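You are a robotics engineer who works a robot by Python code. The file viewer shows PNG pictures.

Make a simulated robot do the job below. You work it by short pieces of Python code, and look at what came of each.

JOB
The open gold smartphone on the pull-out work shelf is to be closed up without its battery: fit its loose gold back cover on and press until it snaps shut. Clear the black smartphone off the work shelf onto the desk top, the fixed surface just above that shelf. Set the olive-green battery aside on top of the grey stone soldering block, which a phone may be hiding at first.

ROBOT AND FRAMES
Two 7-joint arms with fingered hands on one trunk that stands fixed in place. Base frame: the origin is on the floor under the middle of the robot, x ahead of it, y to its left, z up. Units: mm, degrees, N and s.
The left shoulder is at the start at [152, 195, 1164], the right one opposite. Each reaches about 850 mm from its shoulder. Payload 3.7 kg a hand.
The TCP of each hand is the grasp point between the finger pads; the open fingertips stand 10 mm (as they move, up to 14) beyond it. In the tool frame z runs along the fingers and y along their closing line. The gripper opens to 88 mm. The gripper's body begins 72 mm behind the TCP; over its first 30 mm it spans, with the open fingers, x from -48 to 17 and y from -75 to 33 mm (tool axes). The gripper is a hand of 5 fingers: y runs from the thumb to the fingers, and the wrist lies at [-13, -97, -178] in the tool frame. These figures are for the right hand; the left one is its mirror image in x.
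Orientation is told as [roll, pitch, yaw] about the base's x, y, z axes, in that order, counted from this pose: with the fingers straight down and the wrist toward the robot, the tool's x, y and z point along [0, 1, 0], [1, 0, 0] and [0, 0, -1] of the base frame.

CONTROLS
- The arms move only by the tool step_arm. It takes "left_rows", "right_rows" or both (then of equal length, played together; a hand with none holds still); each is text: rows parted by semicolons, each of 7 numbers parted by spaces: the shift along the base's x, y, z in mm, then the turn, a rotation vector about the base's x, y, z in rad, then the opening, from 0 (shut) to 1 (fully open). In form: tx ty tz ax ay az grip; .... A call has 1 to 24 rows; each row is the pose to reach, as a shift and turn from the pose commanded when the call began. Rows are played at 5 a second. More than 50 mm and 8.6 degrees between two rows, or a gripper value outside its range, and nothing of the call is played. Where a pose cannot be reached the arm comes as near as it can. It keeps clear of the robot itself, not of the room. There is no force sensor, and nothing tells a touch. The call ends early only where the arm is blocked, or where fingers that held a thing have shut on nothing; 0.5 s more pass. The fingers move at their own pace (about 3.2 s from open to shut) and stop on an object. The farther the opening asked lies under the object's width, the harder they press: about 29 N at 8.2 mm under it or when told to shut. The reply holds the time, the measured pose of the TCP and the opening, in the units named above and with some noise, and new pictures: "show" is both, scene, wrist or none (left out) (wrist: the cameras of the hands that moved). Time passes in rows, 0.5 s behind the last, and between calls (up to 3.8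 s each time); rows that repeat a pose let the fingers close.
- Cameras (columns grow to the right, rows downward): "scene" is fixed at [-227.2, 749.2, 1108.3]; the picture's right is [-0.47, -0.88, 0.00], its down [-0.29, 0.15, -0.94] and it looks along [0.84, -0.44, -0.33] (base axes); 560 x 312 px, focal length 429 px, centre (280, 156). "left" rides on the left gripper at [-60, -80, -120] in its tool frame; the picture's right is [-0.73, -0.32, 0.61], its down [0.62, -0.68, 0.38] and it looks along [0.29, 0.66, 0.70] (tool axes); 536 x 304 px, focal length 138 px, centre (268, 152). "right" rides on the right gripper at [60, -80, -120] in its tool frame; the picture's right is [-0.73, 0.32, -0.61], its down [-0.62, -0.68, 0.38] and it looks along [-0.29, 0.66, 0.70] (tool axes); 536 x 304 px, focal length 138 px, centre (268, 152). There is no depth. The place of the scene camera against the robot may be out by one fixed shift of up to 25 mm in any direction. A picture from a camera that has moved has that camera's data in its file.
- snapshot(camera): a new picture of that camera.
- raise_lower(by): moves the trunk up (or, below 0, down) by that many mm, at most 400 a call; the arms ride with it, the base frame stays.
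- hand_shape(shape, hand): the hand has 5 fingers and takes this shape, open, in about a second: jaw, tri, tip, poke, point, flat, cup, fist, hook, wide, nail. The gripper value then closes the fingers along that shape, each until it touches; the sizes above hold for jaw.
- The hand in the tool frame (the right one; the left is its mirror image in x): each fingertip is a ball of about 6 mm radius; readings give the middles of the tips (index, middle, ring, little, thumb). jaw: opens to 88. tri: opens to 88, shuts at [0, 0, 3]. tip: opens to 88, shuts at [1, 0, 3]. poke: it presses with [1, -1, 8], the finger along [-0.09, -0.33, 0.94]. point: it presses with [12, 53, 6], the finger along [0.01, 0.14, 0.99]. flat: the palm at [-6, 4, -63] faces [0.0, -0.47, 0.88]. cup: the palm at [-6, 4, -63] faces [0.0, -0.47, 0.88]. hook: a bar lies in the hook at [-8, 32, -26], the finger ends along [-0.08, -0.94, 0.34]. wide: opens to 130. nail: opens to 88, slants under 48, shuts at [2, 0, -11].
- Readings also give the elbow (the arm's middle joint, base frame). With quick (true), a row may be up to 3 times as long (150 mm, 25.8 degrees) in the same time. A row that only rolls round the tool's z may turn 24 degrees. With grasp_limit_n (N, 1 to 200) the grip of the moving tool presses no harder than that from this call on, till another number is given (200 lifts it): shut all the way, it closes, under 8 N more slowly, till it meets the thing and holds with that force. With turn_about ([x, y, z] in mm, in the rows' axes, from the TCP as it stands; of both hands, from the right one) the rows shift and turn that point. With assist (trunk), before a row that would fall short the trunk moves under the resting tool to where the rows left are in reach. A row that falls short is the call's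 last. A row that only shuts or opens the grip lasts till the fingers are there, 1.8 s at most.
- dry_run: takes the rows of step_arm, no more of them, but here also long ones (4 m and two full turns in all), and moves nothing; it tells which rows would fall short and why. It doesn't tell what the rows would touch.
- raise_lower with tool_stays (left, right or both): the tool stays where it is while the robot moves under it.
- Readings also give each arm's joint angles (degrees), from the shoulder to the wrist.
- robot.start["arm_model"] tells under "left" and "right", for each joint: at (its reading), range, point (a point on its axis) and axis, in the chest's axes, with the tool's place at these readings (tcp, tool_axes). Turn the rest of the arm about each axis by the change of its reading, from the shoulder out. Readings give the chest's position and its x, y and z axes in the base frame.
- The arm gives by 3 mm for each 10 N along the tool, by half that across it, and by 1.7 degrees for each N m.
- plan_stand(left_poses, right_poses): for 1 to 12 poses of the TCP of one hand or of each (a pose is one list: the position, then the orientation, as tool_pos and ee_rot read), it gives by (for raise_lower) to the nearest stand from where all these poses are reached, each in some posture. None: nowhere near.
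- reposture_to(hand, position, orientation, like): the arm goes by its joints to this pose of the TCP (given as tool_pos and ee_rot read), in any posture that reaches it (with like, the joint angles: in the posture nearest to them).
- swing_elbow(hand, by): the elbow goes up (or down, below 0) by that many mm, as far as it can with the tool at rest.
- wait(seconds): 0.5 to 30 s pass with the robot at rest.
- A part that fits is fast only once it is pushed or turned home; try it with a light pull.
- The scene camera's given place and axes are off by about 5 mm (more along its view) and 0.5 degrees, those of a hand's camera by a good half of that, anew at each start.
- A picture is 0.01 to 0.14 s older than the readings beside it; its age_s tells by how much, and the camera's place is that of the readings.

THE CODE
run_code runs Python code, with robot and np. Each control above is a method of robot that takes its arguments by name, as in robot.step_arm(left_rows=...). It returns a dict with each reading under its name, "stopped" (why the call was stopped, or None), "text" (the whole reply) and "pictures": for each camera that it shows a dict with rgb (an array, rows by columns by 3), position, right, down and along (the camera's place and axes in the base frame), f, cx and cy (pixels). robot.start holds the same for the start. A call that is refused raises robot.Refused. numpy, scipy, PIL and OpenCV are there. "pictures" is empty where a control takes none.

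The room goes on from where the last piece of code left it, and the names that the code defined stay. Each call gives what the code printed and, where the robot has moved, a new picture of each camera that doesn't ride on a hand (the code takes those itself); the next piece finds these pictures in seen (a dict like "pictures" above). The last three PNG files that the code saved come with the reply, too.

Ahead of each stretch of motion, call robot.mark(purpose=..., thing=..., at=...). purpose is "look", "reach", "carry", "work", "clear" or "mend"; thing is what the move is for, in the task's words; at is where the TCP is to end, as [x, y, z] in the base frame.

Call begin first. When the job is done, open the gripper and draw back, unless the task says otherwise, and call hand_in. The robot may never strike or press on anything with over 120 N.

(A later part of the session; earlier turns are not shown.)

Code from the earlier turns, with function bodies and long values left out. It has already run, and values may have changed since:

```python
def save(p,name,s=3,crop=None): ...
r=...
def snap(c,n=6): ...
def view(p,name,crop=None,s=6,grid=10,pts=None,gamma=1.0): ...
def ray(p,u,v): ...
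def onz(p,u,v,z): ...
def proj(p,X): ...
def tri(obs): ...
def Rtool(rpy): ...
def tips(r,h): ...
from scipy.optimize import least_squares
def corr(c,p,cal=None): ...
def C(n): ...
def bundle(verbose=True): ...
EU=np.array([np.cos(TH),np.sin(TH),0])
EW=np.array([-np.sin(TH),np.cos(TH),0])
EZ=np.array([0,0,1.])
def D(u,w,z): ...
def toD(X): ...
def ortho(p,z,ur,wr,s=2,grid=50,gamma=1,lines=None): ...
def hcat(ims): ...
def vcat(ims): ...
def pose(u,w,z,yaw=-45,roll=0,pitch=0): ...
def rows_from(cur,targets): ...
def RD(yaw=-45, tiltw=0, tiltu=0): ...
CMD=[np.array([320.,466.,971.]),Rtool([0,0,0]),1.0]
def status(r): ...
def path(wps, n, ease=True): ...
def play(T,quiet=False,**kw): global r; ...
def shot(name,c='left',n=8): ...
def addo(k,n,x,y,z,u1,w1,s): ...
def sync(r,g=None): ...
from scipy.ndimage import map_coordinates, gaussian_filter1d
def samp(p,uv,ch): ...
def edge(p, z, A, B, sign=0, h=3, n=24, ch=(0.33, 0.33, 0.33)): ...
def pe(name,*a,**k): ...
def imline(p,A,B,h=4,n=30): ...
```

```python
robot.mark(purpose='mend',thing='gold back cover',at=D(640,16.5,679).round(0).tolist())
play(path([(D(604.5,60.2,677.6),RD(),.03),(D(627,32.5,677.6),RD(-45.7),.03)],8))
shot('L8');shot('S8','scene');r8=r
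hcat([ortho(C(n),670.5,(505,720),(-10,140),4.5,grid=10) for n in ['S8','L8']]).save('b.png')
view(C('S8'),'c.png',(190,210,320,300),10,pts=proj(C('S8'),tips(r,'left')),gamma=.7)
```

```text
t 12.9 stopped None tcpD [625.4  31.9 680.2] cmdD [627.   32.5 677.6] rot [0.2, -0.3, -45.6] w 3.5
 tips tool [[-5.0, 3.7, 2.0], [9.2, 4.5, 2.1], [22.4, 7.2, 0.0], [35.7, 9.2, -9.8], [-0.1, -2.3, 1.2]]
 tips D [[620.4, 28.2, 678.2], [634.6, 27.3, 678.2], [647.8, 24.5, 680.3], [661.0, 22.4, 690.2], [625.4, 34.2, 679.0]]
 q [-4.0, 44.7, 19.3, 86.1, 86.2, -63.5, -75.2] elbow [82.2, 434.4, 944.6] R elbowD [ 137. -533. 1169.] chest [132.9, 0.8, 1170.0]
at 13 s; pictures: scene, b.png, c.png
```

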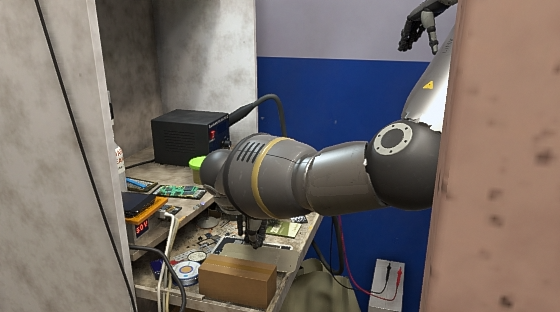

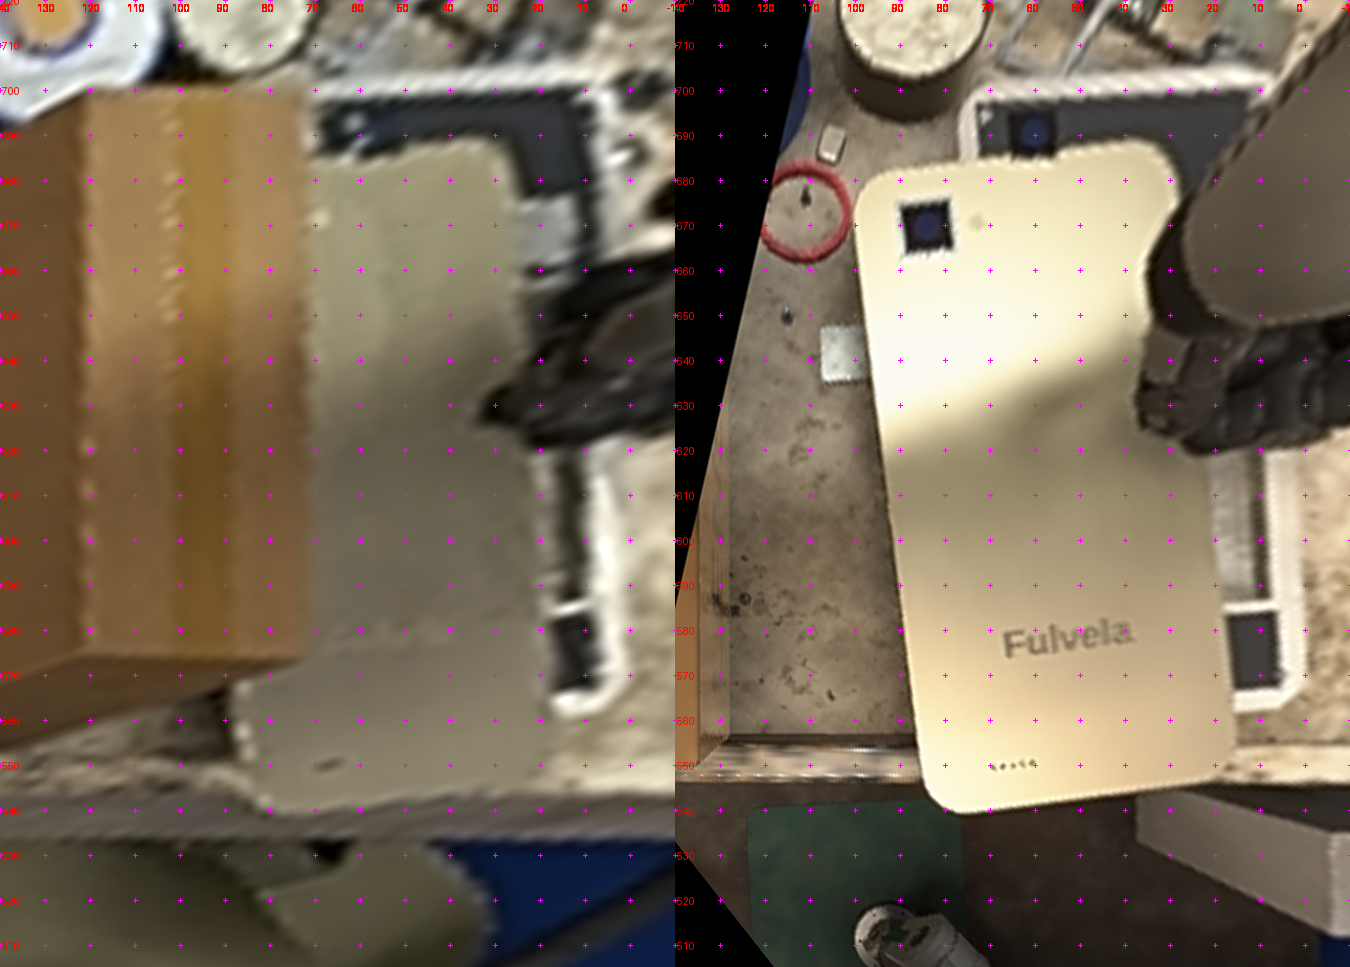

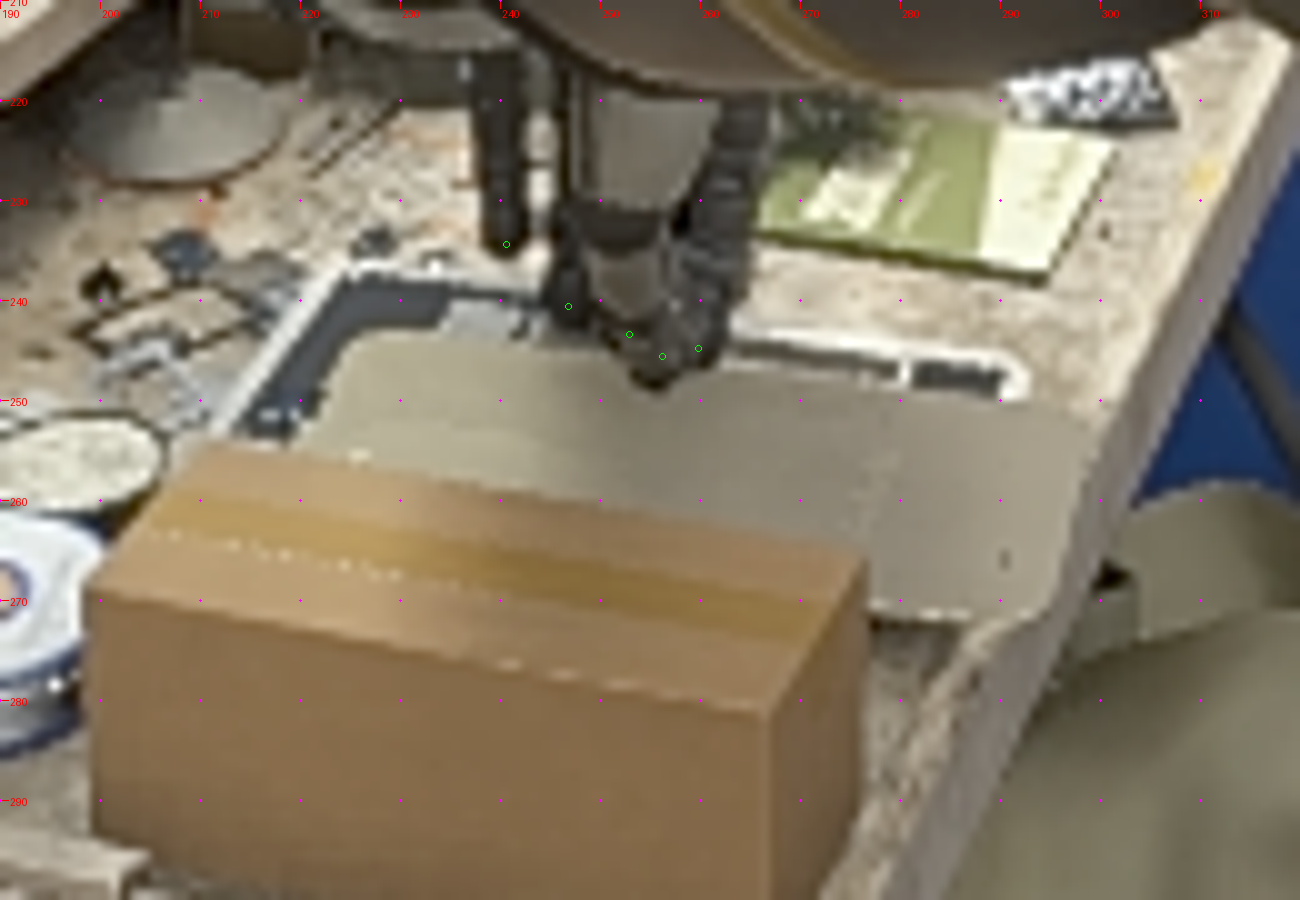

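```python
def loc(c,x,y):
    a=np.radians(c[2]);return (c[0]+x*np.cos(a)-y*np.sin(a),c[1]+x*np.sin(a)+y*np.cos(a))
def fitpose(p,z,c,segs,h=2.5,verbose=True):
    c=np.array(c,float)
    for it in range(2):
        Es=[edge(p,z,loc(c,*a),loc(c,*b),sg,h=h) for a,b,sg in segs]
        def res(c):
            o=[]
            for (a,b,sg),(e,E) in zip(segs,Es):
                t=np.radians(c[2]);Rm=np.array([[np.cos(t),-np.sin(t)],[np.sin(t),np.cos(t)]]);Lc=(E-c[:2])@Rm
                i=0 if a[0]==b[0] else 1
                o.append((Lc[:,i]-a[i])*np.sqrt(np.hypot(a[0]-b[0],a[1]-b[1])/50))
            return o
        c=least_squares(lambda c:np.concatenate(res(c)),c).x
    if verbose: print(' pose',c.round(2),[(round(float(q.mean()),2),float(e['yaw']),float(e['sd'])) for q,(e,E) in zip(res(c),Es)])
    return c
COV=[((-71,-24),(-71,24),0),((71,-22),(71,24),-1),((-60,35.2),(60,35.2),-1),((-60,-35.2),(-5,-35.2),0)]
cc=fitpose(C('L8'),671.3,(614,57,6),COV)
pc=fitpose(C('L8'),670,(633,38.5,3.3),[((66.8,-20),(66.8,28),1),((50,31),(64,31),1),((-64,-29.5),(-52,-29.5),-1),((-66.8,-28),(-66.8,-21),-1)])
print(np.array(loc((0,0,-cc[2]),*(toD(r['left_tool_pos'])[:2]-cc[:2]))))
```

```text
pose [613.61  57.9    7.15] [(-0.32, 7.63, 0.07), (0.39, 7.09, 0.32), (0.08, 7.11, 0.09), (-0.13, 6.53, 0.19)]
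 pose [632.64  38.21   3.31] [(0.08, 2.99, 0.2), (0.07, 2.53, 0.19), (-0.07, 3.55, 0.07), (-0.2, 5.39, 0.05)]
[  8.494 -27.275]
at 13 s; pictures: none, as the robot has not moved
```

```python
play(path([(D(638,19,677.9),RD(-53),.03)],6))
shot('L9');shot('S9','scene');r9=r
hcat([ortho(C(n),670.5,(525,730),(-20,120),5,grid=10) for n in ['S9','L9']]).save('b.png')
view(C('S9'),'c.png',(190,210,320,300),10,pts=proj(C('S9'),tips(r,'left')),gamma=.7)
```

```text
t 14.5 stopped None tcpD [637.2  17.6 680.9] cmdD [638.   19.  677.9] rot [0.1, -0.1, -52.9] w 3.0
 tips tool [[-5.3, 3.5, 3.0], [8.7, 6.3, 3.1], [22.4, 7.2, 0.0], [35.7, 9.2, -9.8], [-1.3, -4.2, 1.7]]
 tips D [[631.4, 14.9, 677.9], [644.9, 10.2, 677.8], [658.4, 7.4, 681.0], [671.3, 3.6, 690.8], [636.5, 21.9, 679.2]]
 q [2.7, 46.7, 14.2, 81.3, 87.4, -67.7, -81.1] elbow [109.9, 440.9, 944.3] R elbowD [ 137. -533. 1169.] chest [131.8, -1.4, 1171.8]
at 14 s; pictures: scene, b.png, c.png
```

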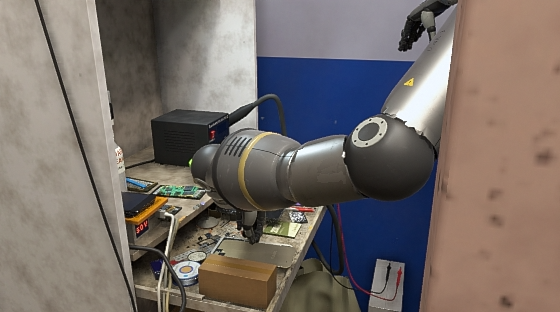

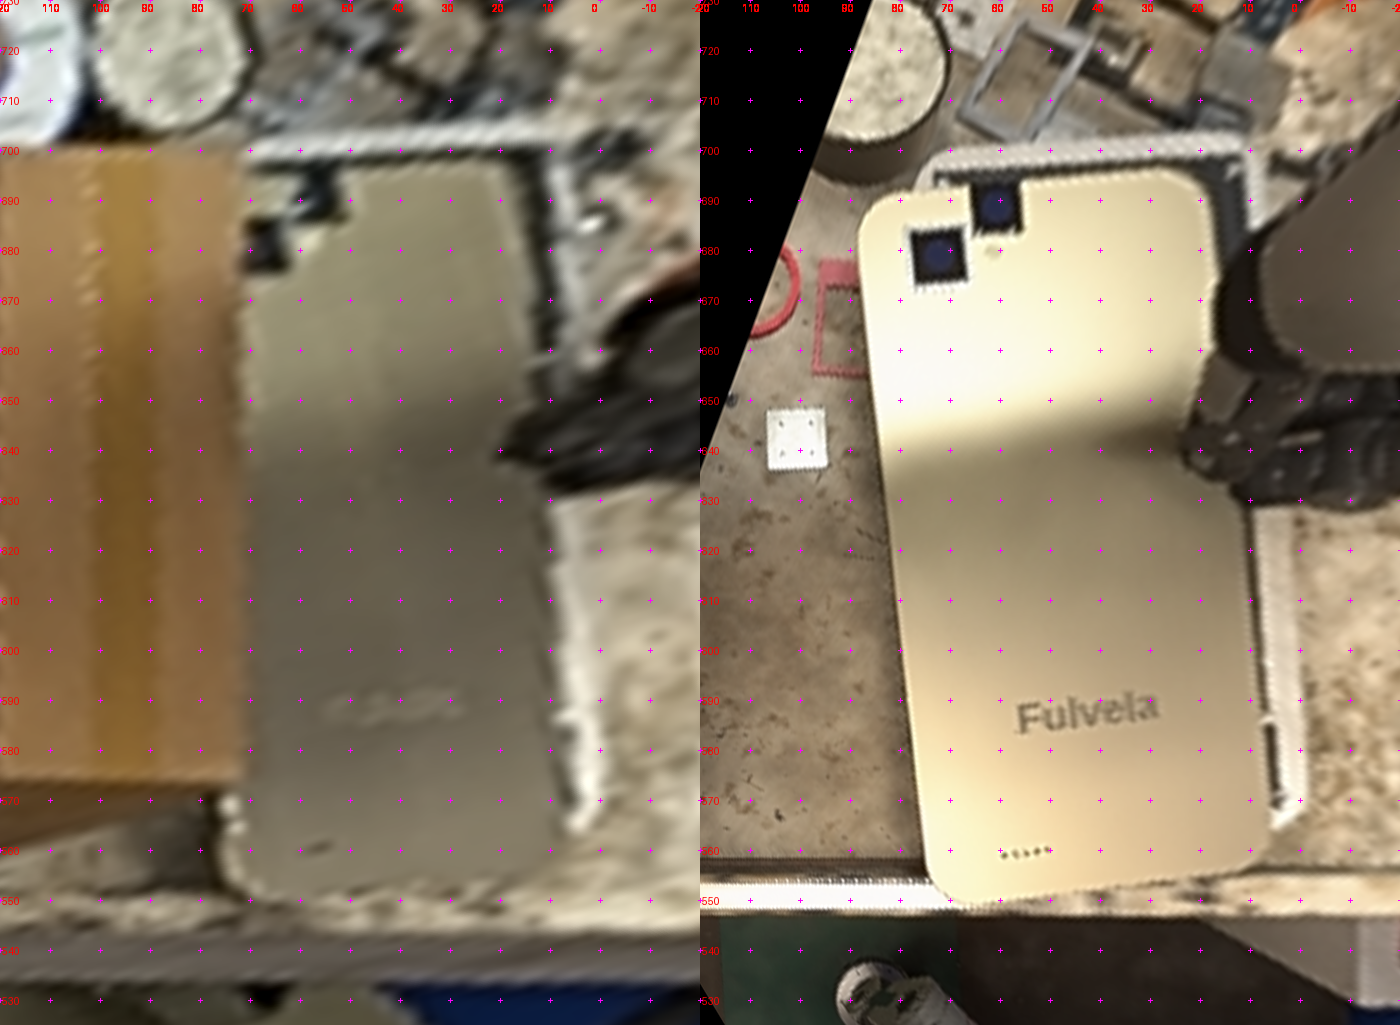

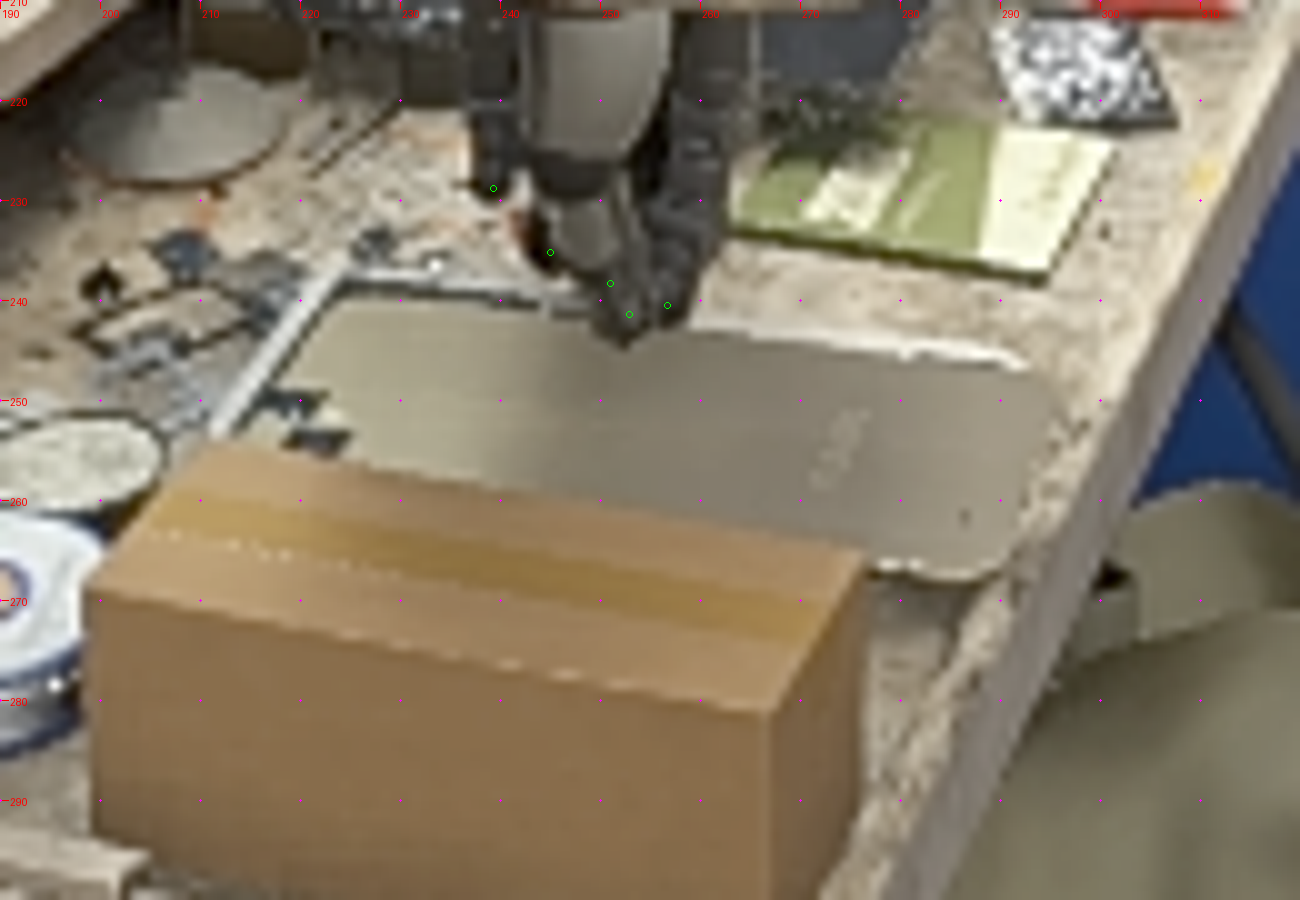

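```python
cc=fitpose(C('L9'),671.3,(623.5,47,5.5),[((-71,-24),(-71,24),0),((71,-22),(71,0),-1),((-60,35.2),(60,35.2),-1),((-60,-35.2),(-5,-35.2),1)])
pc=fitpose(C('L9'),670,(632.6,38.2,3.3),[((66.8,-26),(66.8,8),1),((55,-31),(64,-31),-1),((-62,-29.5),(-52,-29.5),-1)],h=1.8)
tl_=np.array(loc((0,0,-cc[2]),*(toD(r['left_tool_pos'])[:2]-cc[:2])));dl=np.array(loc(pc,*tl_))-toD(r['left_tool_pos'])[:2];print(tl_,dl)
X=toD(CMD[0]);assert np.linalg.norm(dl)<15
play(path([(D(X[0]+dl[0]*1.05,X[1]+dl[1]*1.05,677.7),RD(-59),.03)],5))
shot('L10');shot('S10','scene');r10=r
hcat([ortho(C(n),670.5,(525,730),(-20,120),5,grid=10) for n in ['S10','L10']]).save('b.png')
view(C('S10'),'c.png',(190,210,320,300),10,pts=proj(C('S10'),tips(r,'left')),gamma=.7)
```

```text
pose [622.97  47.04   6.11] [(0.17, 8.29, 0.29), (-0.23, 4.73, 0.09), (-0.27, 6.33, 0.07), (0.46, 5.78, 0.13)]
 pose [631.27  37.22   3.87] [(0.0, 3.33, 0.09), (0.01, 1.18, 0.17), (-0.01, 4.88, 0.07)]
[ 10.991 -30.775] [  7.139 -10.35 ]
t 16.6 stopped stopped in row 5 (left hand): the held thing left the tool; the commanded pose is now the measured one tcpD [645.    7.4 682.3] cmdD [645.5   8.1 677.7] rot [0.3, 0.1, -58.9] w 2.7
 tips tool [[-4.7, 6.5, 3.6], [9.4, 7.4, 3.8], [22.4, 7.2, 0.0], [35.7, 9.2, -9.8], [3.4, -9.6, 1.6]]
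 tips D [[638.8, 2.2, 678.7], [652.3, -2.0, 678.5], [665.0, -4.9, 682.4], [677.3, -10.1, 692.3], [650.6, 15.9, 680.7]]
 q [7.7, 47.8, 10.7, 78.1, 88.0, -71.3, -85.7] elbow [132.9, 443.0, 943.6] R elbowD [ 137. -533. 1169.] chest [132.1, 0.3, 1171.1]
time_s: 16.6
left_tool_pos: [450.8, 461.3, 682.3]
left_ee_rot: [0.3, 0.1, -58.9]
left_width: 2.7
left_shape: jaw
left_fingertips: [[-4.7, 6.5, 3.6], [9.4, 7.4, 3.8], [22.4, 7.2, 0.0], [35.7, 9.2, -9.8], [3.4, -9.6, 1.6]]
left_joint angles: [7.7, 47.8, 10.7, 78.1, 88.0, -71.3, -85.7]
left_elbow: [132.9, 443.0, 943.6]
right_tool_pos: [497.2, 30.8, 1007.5]
right_ee_rot: [0.0, 0.0, 0.0]
right_width: 87.9
right_shape: jaw
right_fingertips: [[5.1, 49.8, 2.0], [-8.8, 50.5, 2.6], [-23.4, 50.2, 0.3], [-35.8, 47.9, -16.1], [0.3, -50.0, 1.4]]
right_joint angles: [110.2, 20.3, -85.7, 129.7, -123.0, 104.2, -76.2]
right_elbow: [473.8, -280.5, 1169.0]
left joints allow a turn about the tool's z of: [120.0, -310.0]
trunk travel left (down, up): [-186.0, 230.0]
chest position: [132.1, 0.3, 1171.1]
chest axes: [[0.9394, 0.0, -0.3427], [0.0, 1.0, 0.0001], [0.3427, -0.0001, 0.9394]]
stopped in row 5 (left hand): the held thing left the tool; the commanded pose is now the measured one
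at 17 s; pictures: scene, b.png, c.png
```

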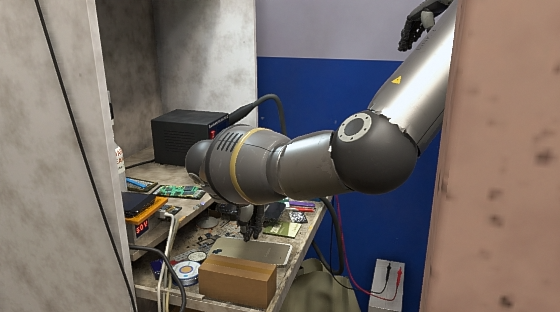

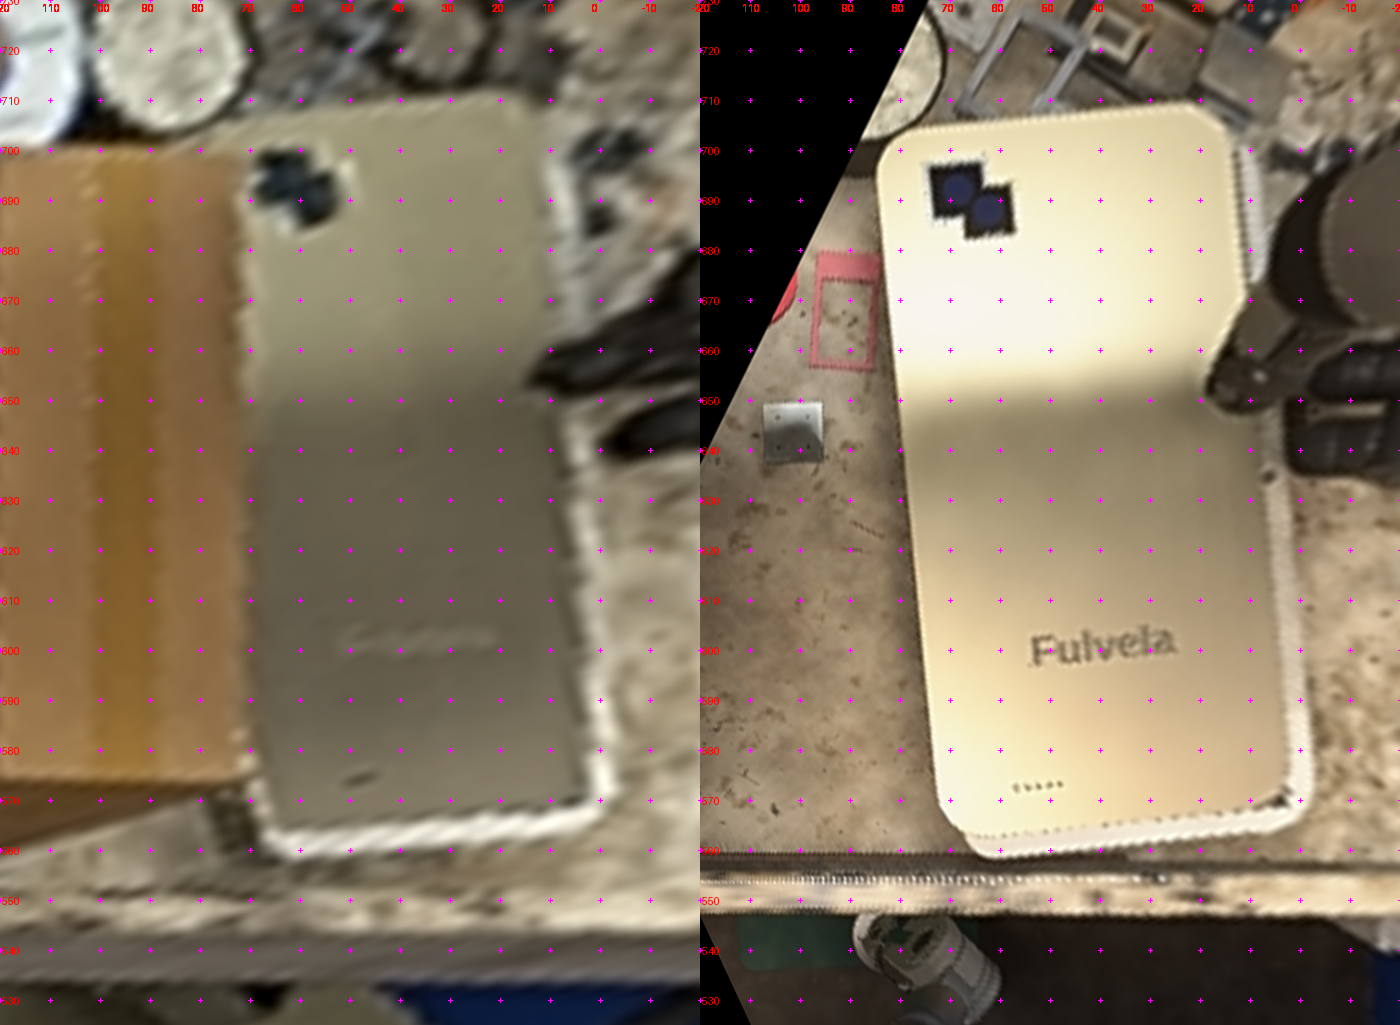

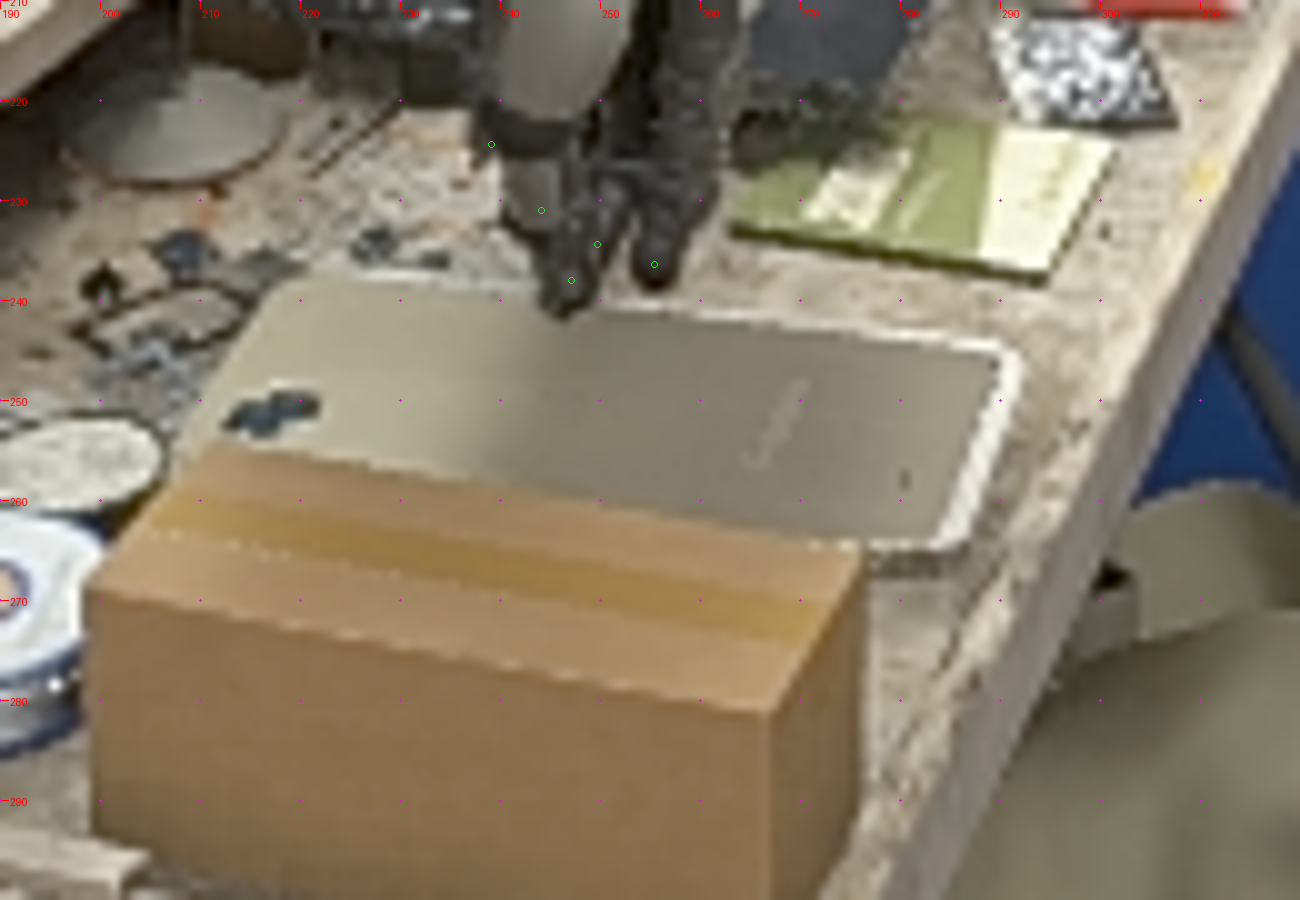

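```python
sync(r10,.03)
robot.mark(purpose='reach',thing='gold back cover',at=D(636,42,680).round(0).tolist())
play(path([(D(644.5,9,692),RD(-57),.03),(D(637,42,702),RD(-45),.03)],5),quiet=True)
r=robot.hand_shape(shape='poke',hand='left');CMD[2]=1.0;status(r);print(r['text'])
shot('L11');shot('S11','scene');r11=r
hcat([ortho(C(n),671.5,(525,730),(-20,120),5,grid=10) for n in ['S11','L11']]).save('b.png')
view(C('S11'),'c.png',(190,190,320,280),10,pts=proj(C('S11'),tips(r,'left')),gamma=.7)
view(C('L11'),'a.png',(200,100,380,280),6,grid=20,pts=proj(C('L11'),tips(r,'left')))
```

```text
t 19.7 stopped None tcpD [638.8  42.  702.3] cmdD [637.  42. 702.] rot [-0.2, -0.2, -45.2] w 0.0
 tips tool [[-1.3, 5.8, 4.1], [8.1, -2.8, -38.1], [20.7, -5.7, -40.7], [31.7, -6.9, -46.7], [-10.1, 1.8, -32.1]]
 tips D [[637.5, 36.2, 698.2], [647.0, 44.9, 740.4], [659.7, 47.8, 742.9], [670.7, 49.0, 748.9], [628.8, 40.3, 734.4]]
 q [-4.9, 46.8, 22.3, 86.5, 87.9, -65.8, -74.3] elbow [82.5, 445.6, 953.6] R elbowD [ 137. -533. 1169.] chest [131.8, 0.4, 1171.3]
time_s: 19.7
left_tool_pos: [422.0, 481.4, 702.3]
left_ee_rot: [-0.2, -0.2, -45.2]
left_width: 0.0
left_shape: poke
left_fingertips: [[-1.3, 5.8, 4.1], [8.1, -2.8, -38.1], [20.7, -5.7, -40.7], [31.7, -6.9, -46.7], [-10.1, 1.8, -32.1]]
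left_joint angles: [-4.9, 46.8, 22.3, 86.5, 87.9, -65.8, -74.3]
left_elbow: [82.5, 445.6, 953.6]
right_tool_pos: [497.1, 31.0, 1007.4]
right_ee_rot: [0.0, 0.0, 0.1]
right_width: 87.9
right_shape: jaw
right_fingertips: [[5.1, 49.8, 2.0], [-8.8, 50.5, 2.6], [-23.4, 50.2, 0.3], [-35.8, 47.9, -16.1], [0.3, -50.0, 1.4]]
right_joint angles: [110.1, 20.3, -85.7, 129.6, -123.0, 104.2, -76.2]
right_elbow: [473.8, -280.5, 1169.0]
trunk travel left (down, up): [-186.0, 230.0]
chest position: [131.8, 0.4, 1171.3]
chest axes: [[0.9396, 0.0, -0.3422], [0.0, 1.0, 0.0], [0.3422, 0.0, 0.9396]]
at 20 s; pictures: scene, b.png, c.png, a.png
```

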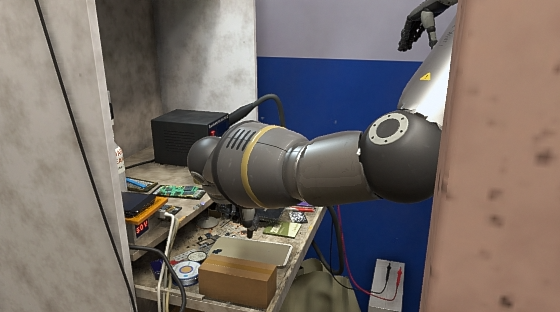

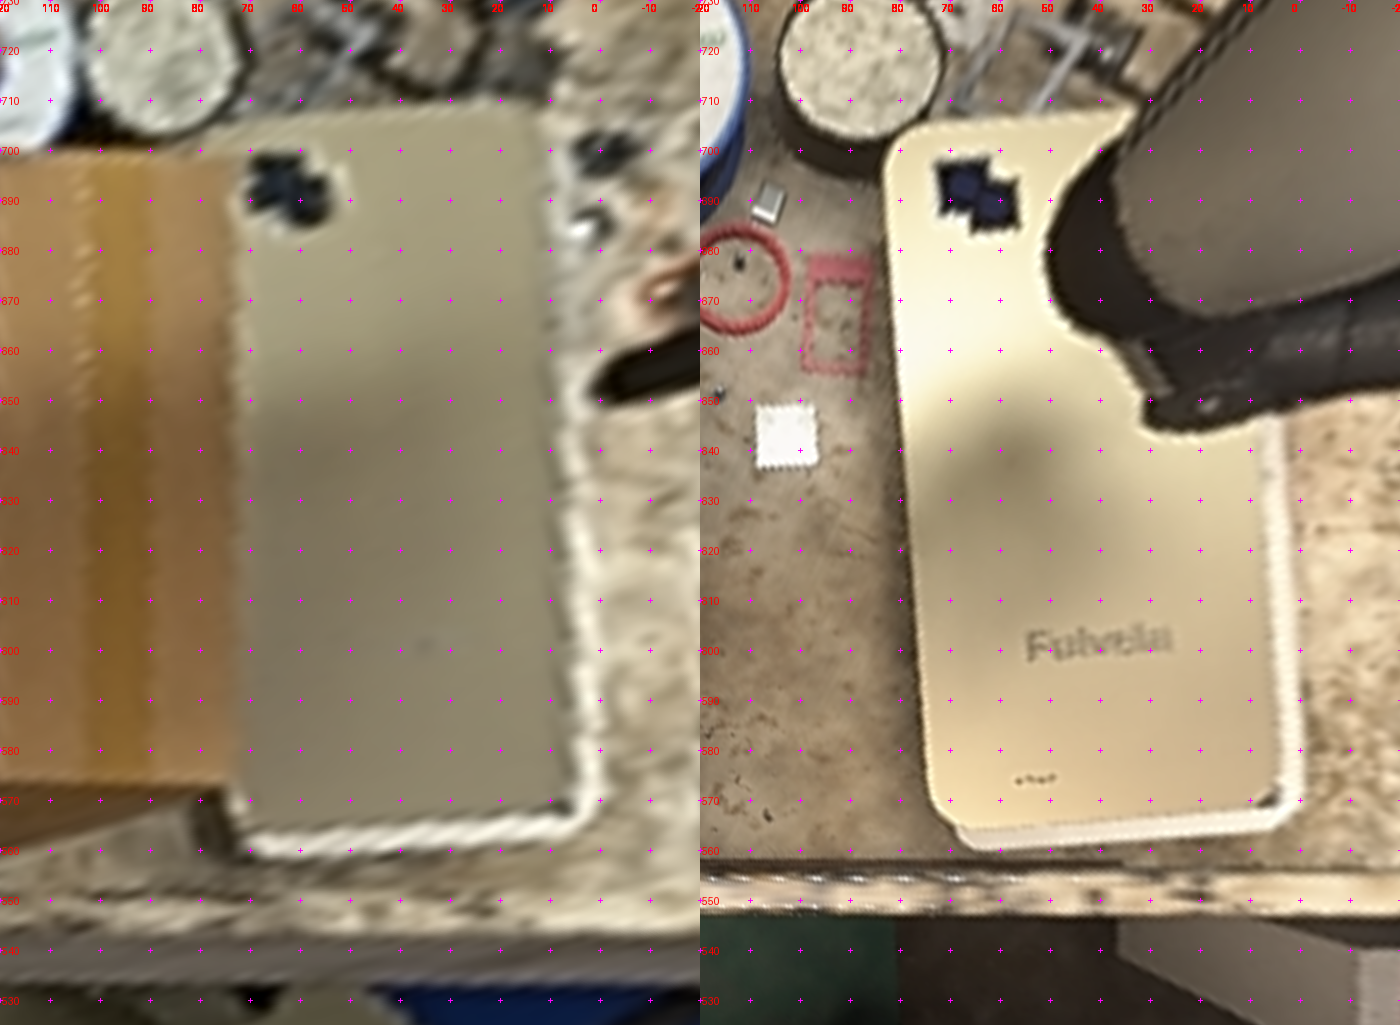

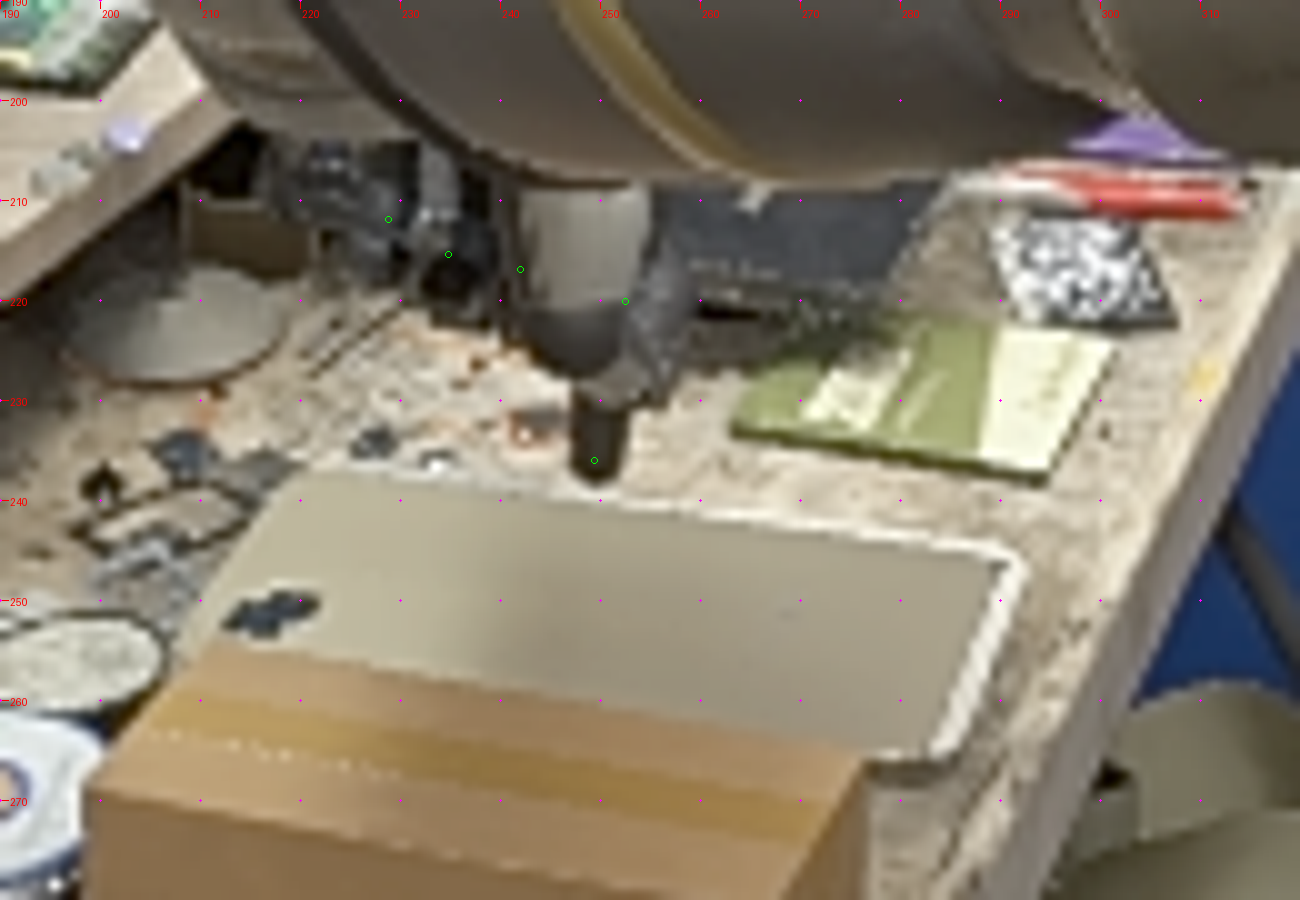

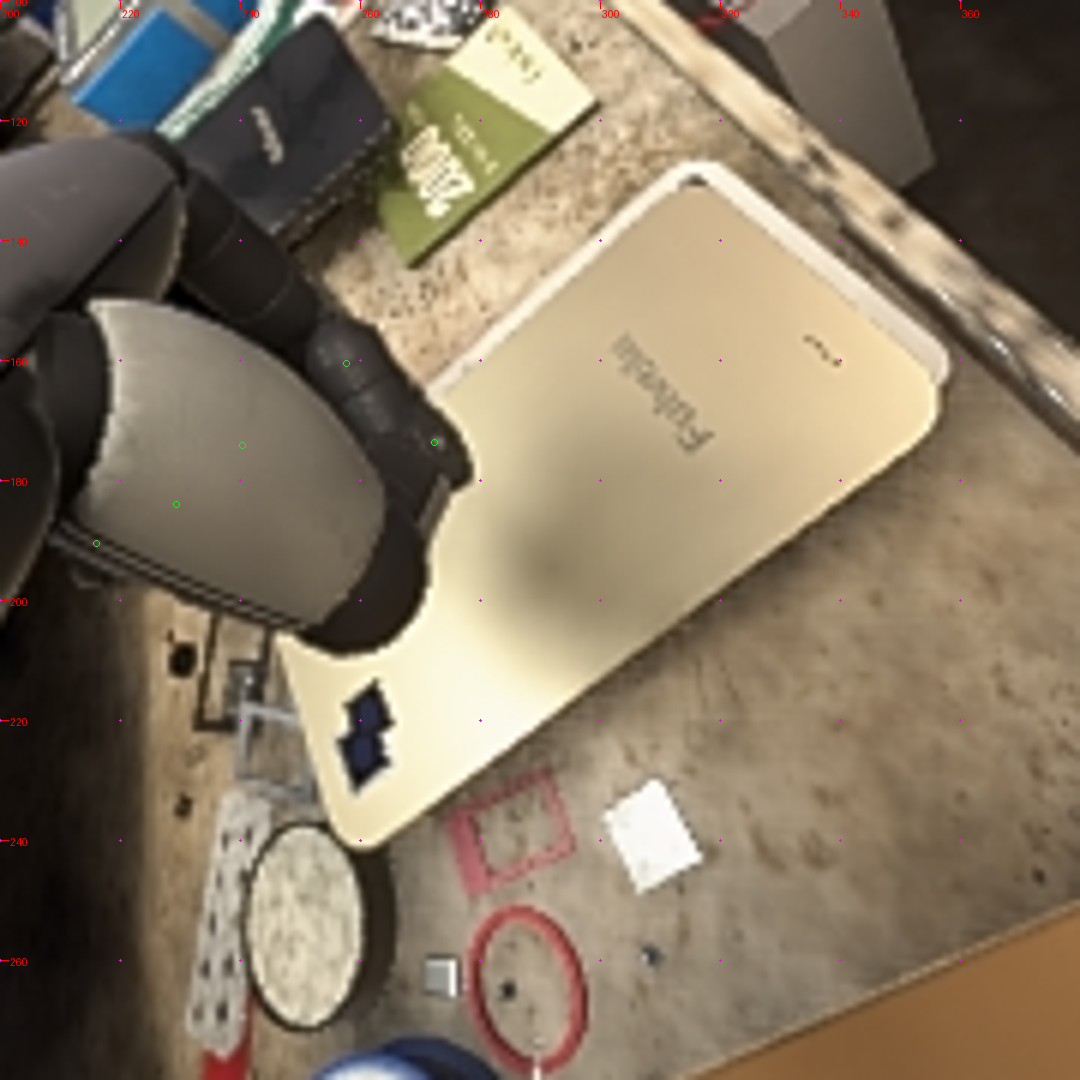

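```python
robot.mark(purpose='work',thing='gold back cover',at=D(634,43,681).round(0).tolist())
T=path([(D(637,48,688),RD(),1),(D(637,48,680.5),RD(),1)],4)
T+=[(D(637-3.7*s,48-5.3*s,680.5),RD(),1) for s in (.2,.5,.8,1)]
play(T)
shot('L12');shot('S12','scene');r12=r
hcat([ortho(C(n),671.5,(525,730),(-20,120),5,grid=10) for n in ['S12','L12']]).save('b.png')
view(C('S12'),'c.png',(190,190,320,280),10,pts=proj(C('S12'),tips(r,'left')),gamma=.7)
```

```text
t 21.7 stopped None tcpD [634.1  43.  680.5] cmdD [633.3  42.7 680.5] rot [-0.2, -0.2, -45.2] w 0.0
 tips tool [[-2.1, -0.4, 2.6], [6.8, -2.2, -39.8], [20.7, -6.1, -46.0], [30.9, -6.8, -51.9], [-6.2, -2.1, -34.7]]
 tips D [[632.0, 43.4, 677.9], [641.1, 45.3, 720.3], [655.0, 49.2, 726.4], [665.2, 49.9, 732.3], [628.1, 45.2, 715.2]]
 q [-3.6, 45.1, 20.2, 83.8, 87.1, -64.4, -76.8] elbow [85.3, 438.1, 944.9] R elbowD [ 137. -533. 1169.] chest [131.7, 0.2, 1171.3]
at 22 s; pictures: scene, b.png, c.png
```

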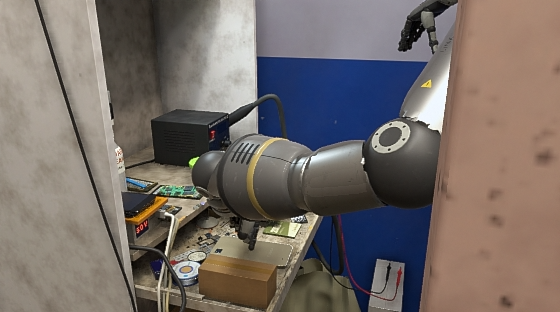

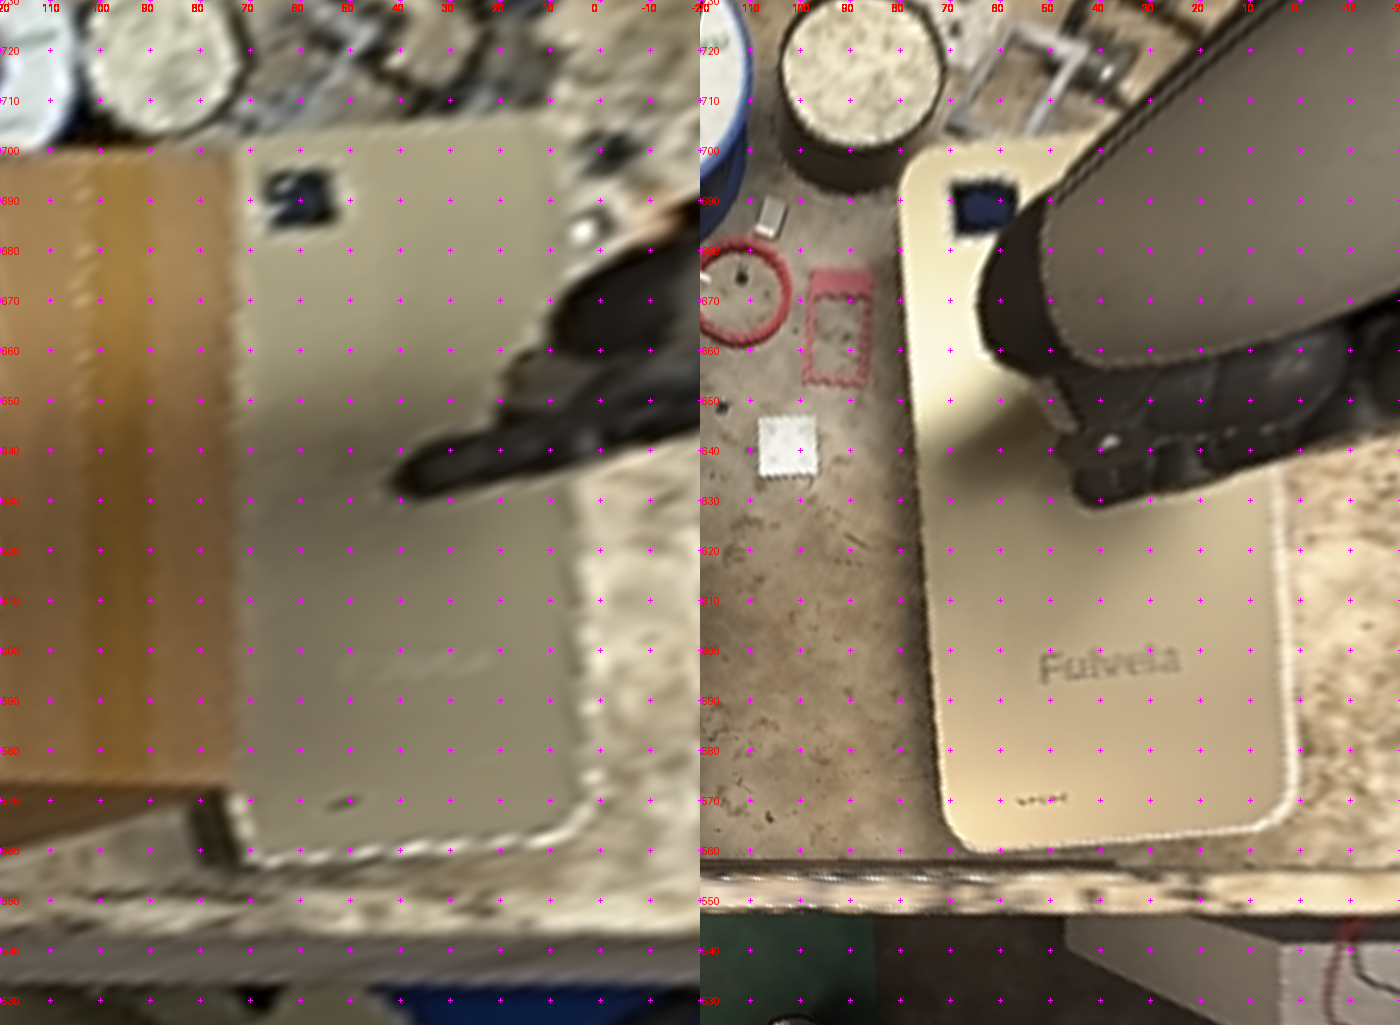

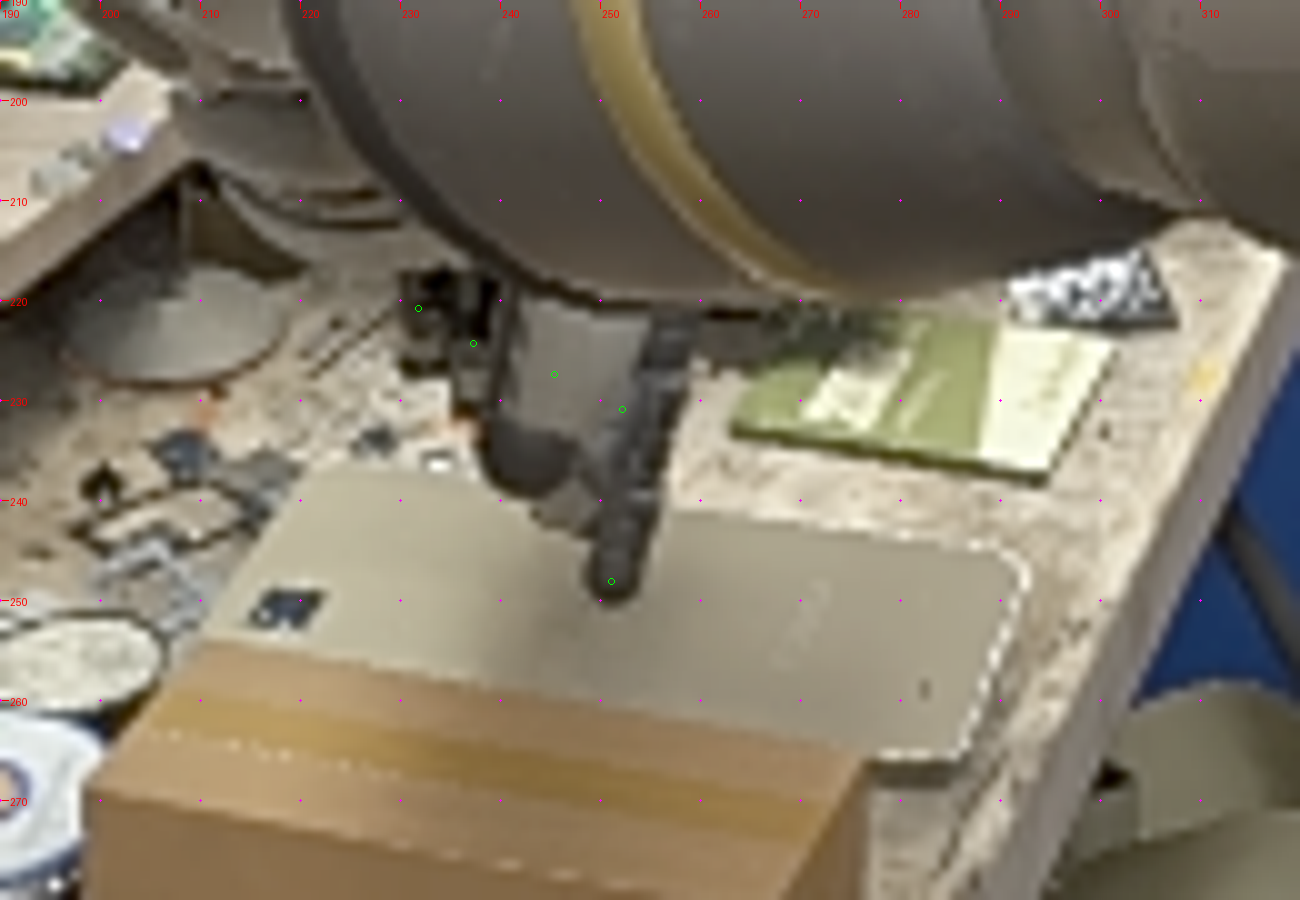

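```python
play([(D(633.3,42.7-2.8*s,680.0),RD(),1) for s in (.3,.7,1)])
shot('L13');shot('S13','scene');r13=r
hcat([ortho(C(n),671.5,(545,715),(-10,90),7,grid=10) for n in ['L12','L13']]).save('b.png')
view(C('S13'),'c.png',(190,190,320,280),10,pts=proj(C('S13'),tips(r,'left')),gamma=.7)
```

```text
t 22.5 stopped None tcpD [634.1  39.6 680. ] cmdD [633.3  39.9 680. ] rot [-0.2, -0.2, -45.2] w 0.0
 tips tool [[-2.1, -0.4, 2.6], [6.8, -2.2, -39.8], [20.7, -6.1, -46.0], [30.9, -6.8, -51.9], [-4.5, -2.9, -35.2]]
 tips D [[632.0, 40.0, 677.4], [641.1, 41.9, 719.8], [655.0, 45.8, 725.9], [665.2, 46.5, 731.8], [629.8, 42.6, 715.2]]
 q [-3.1, 45.1, 19.7, 83.8, 86.9, -64.4, -76.5] elbow [88.1, 438.8, 943.5] R elbowD [ 137. -533. 1169.] chest [131.6, 0.2, 1171.3]
at 23 s; pictures: scene, b.png, c.png
```

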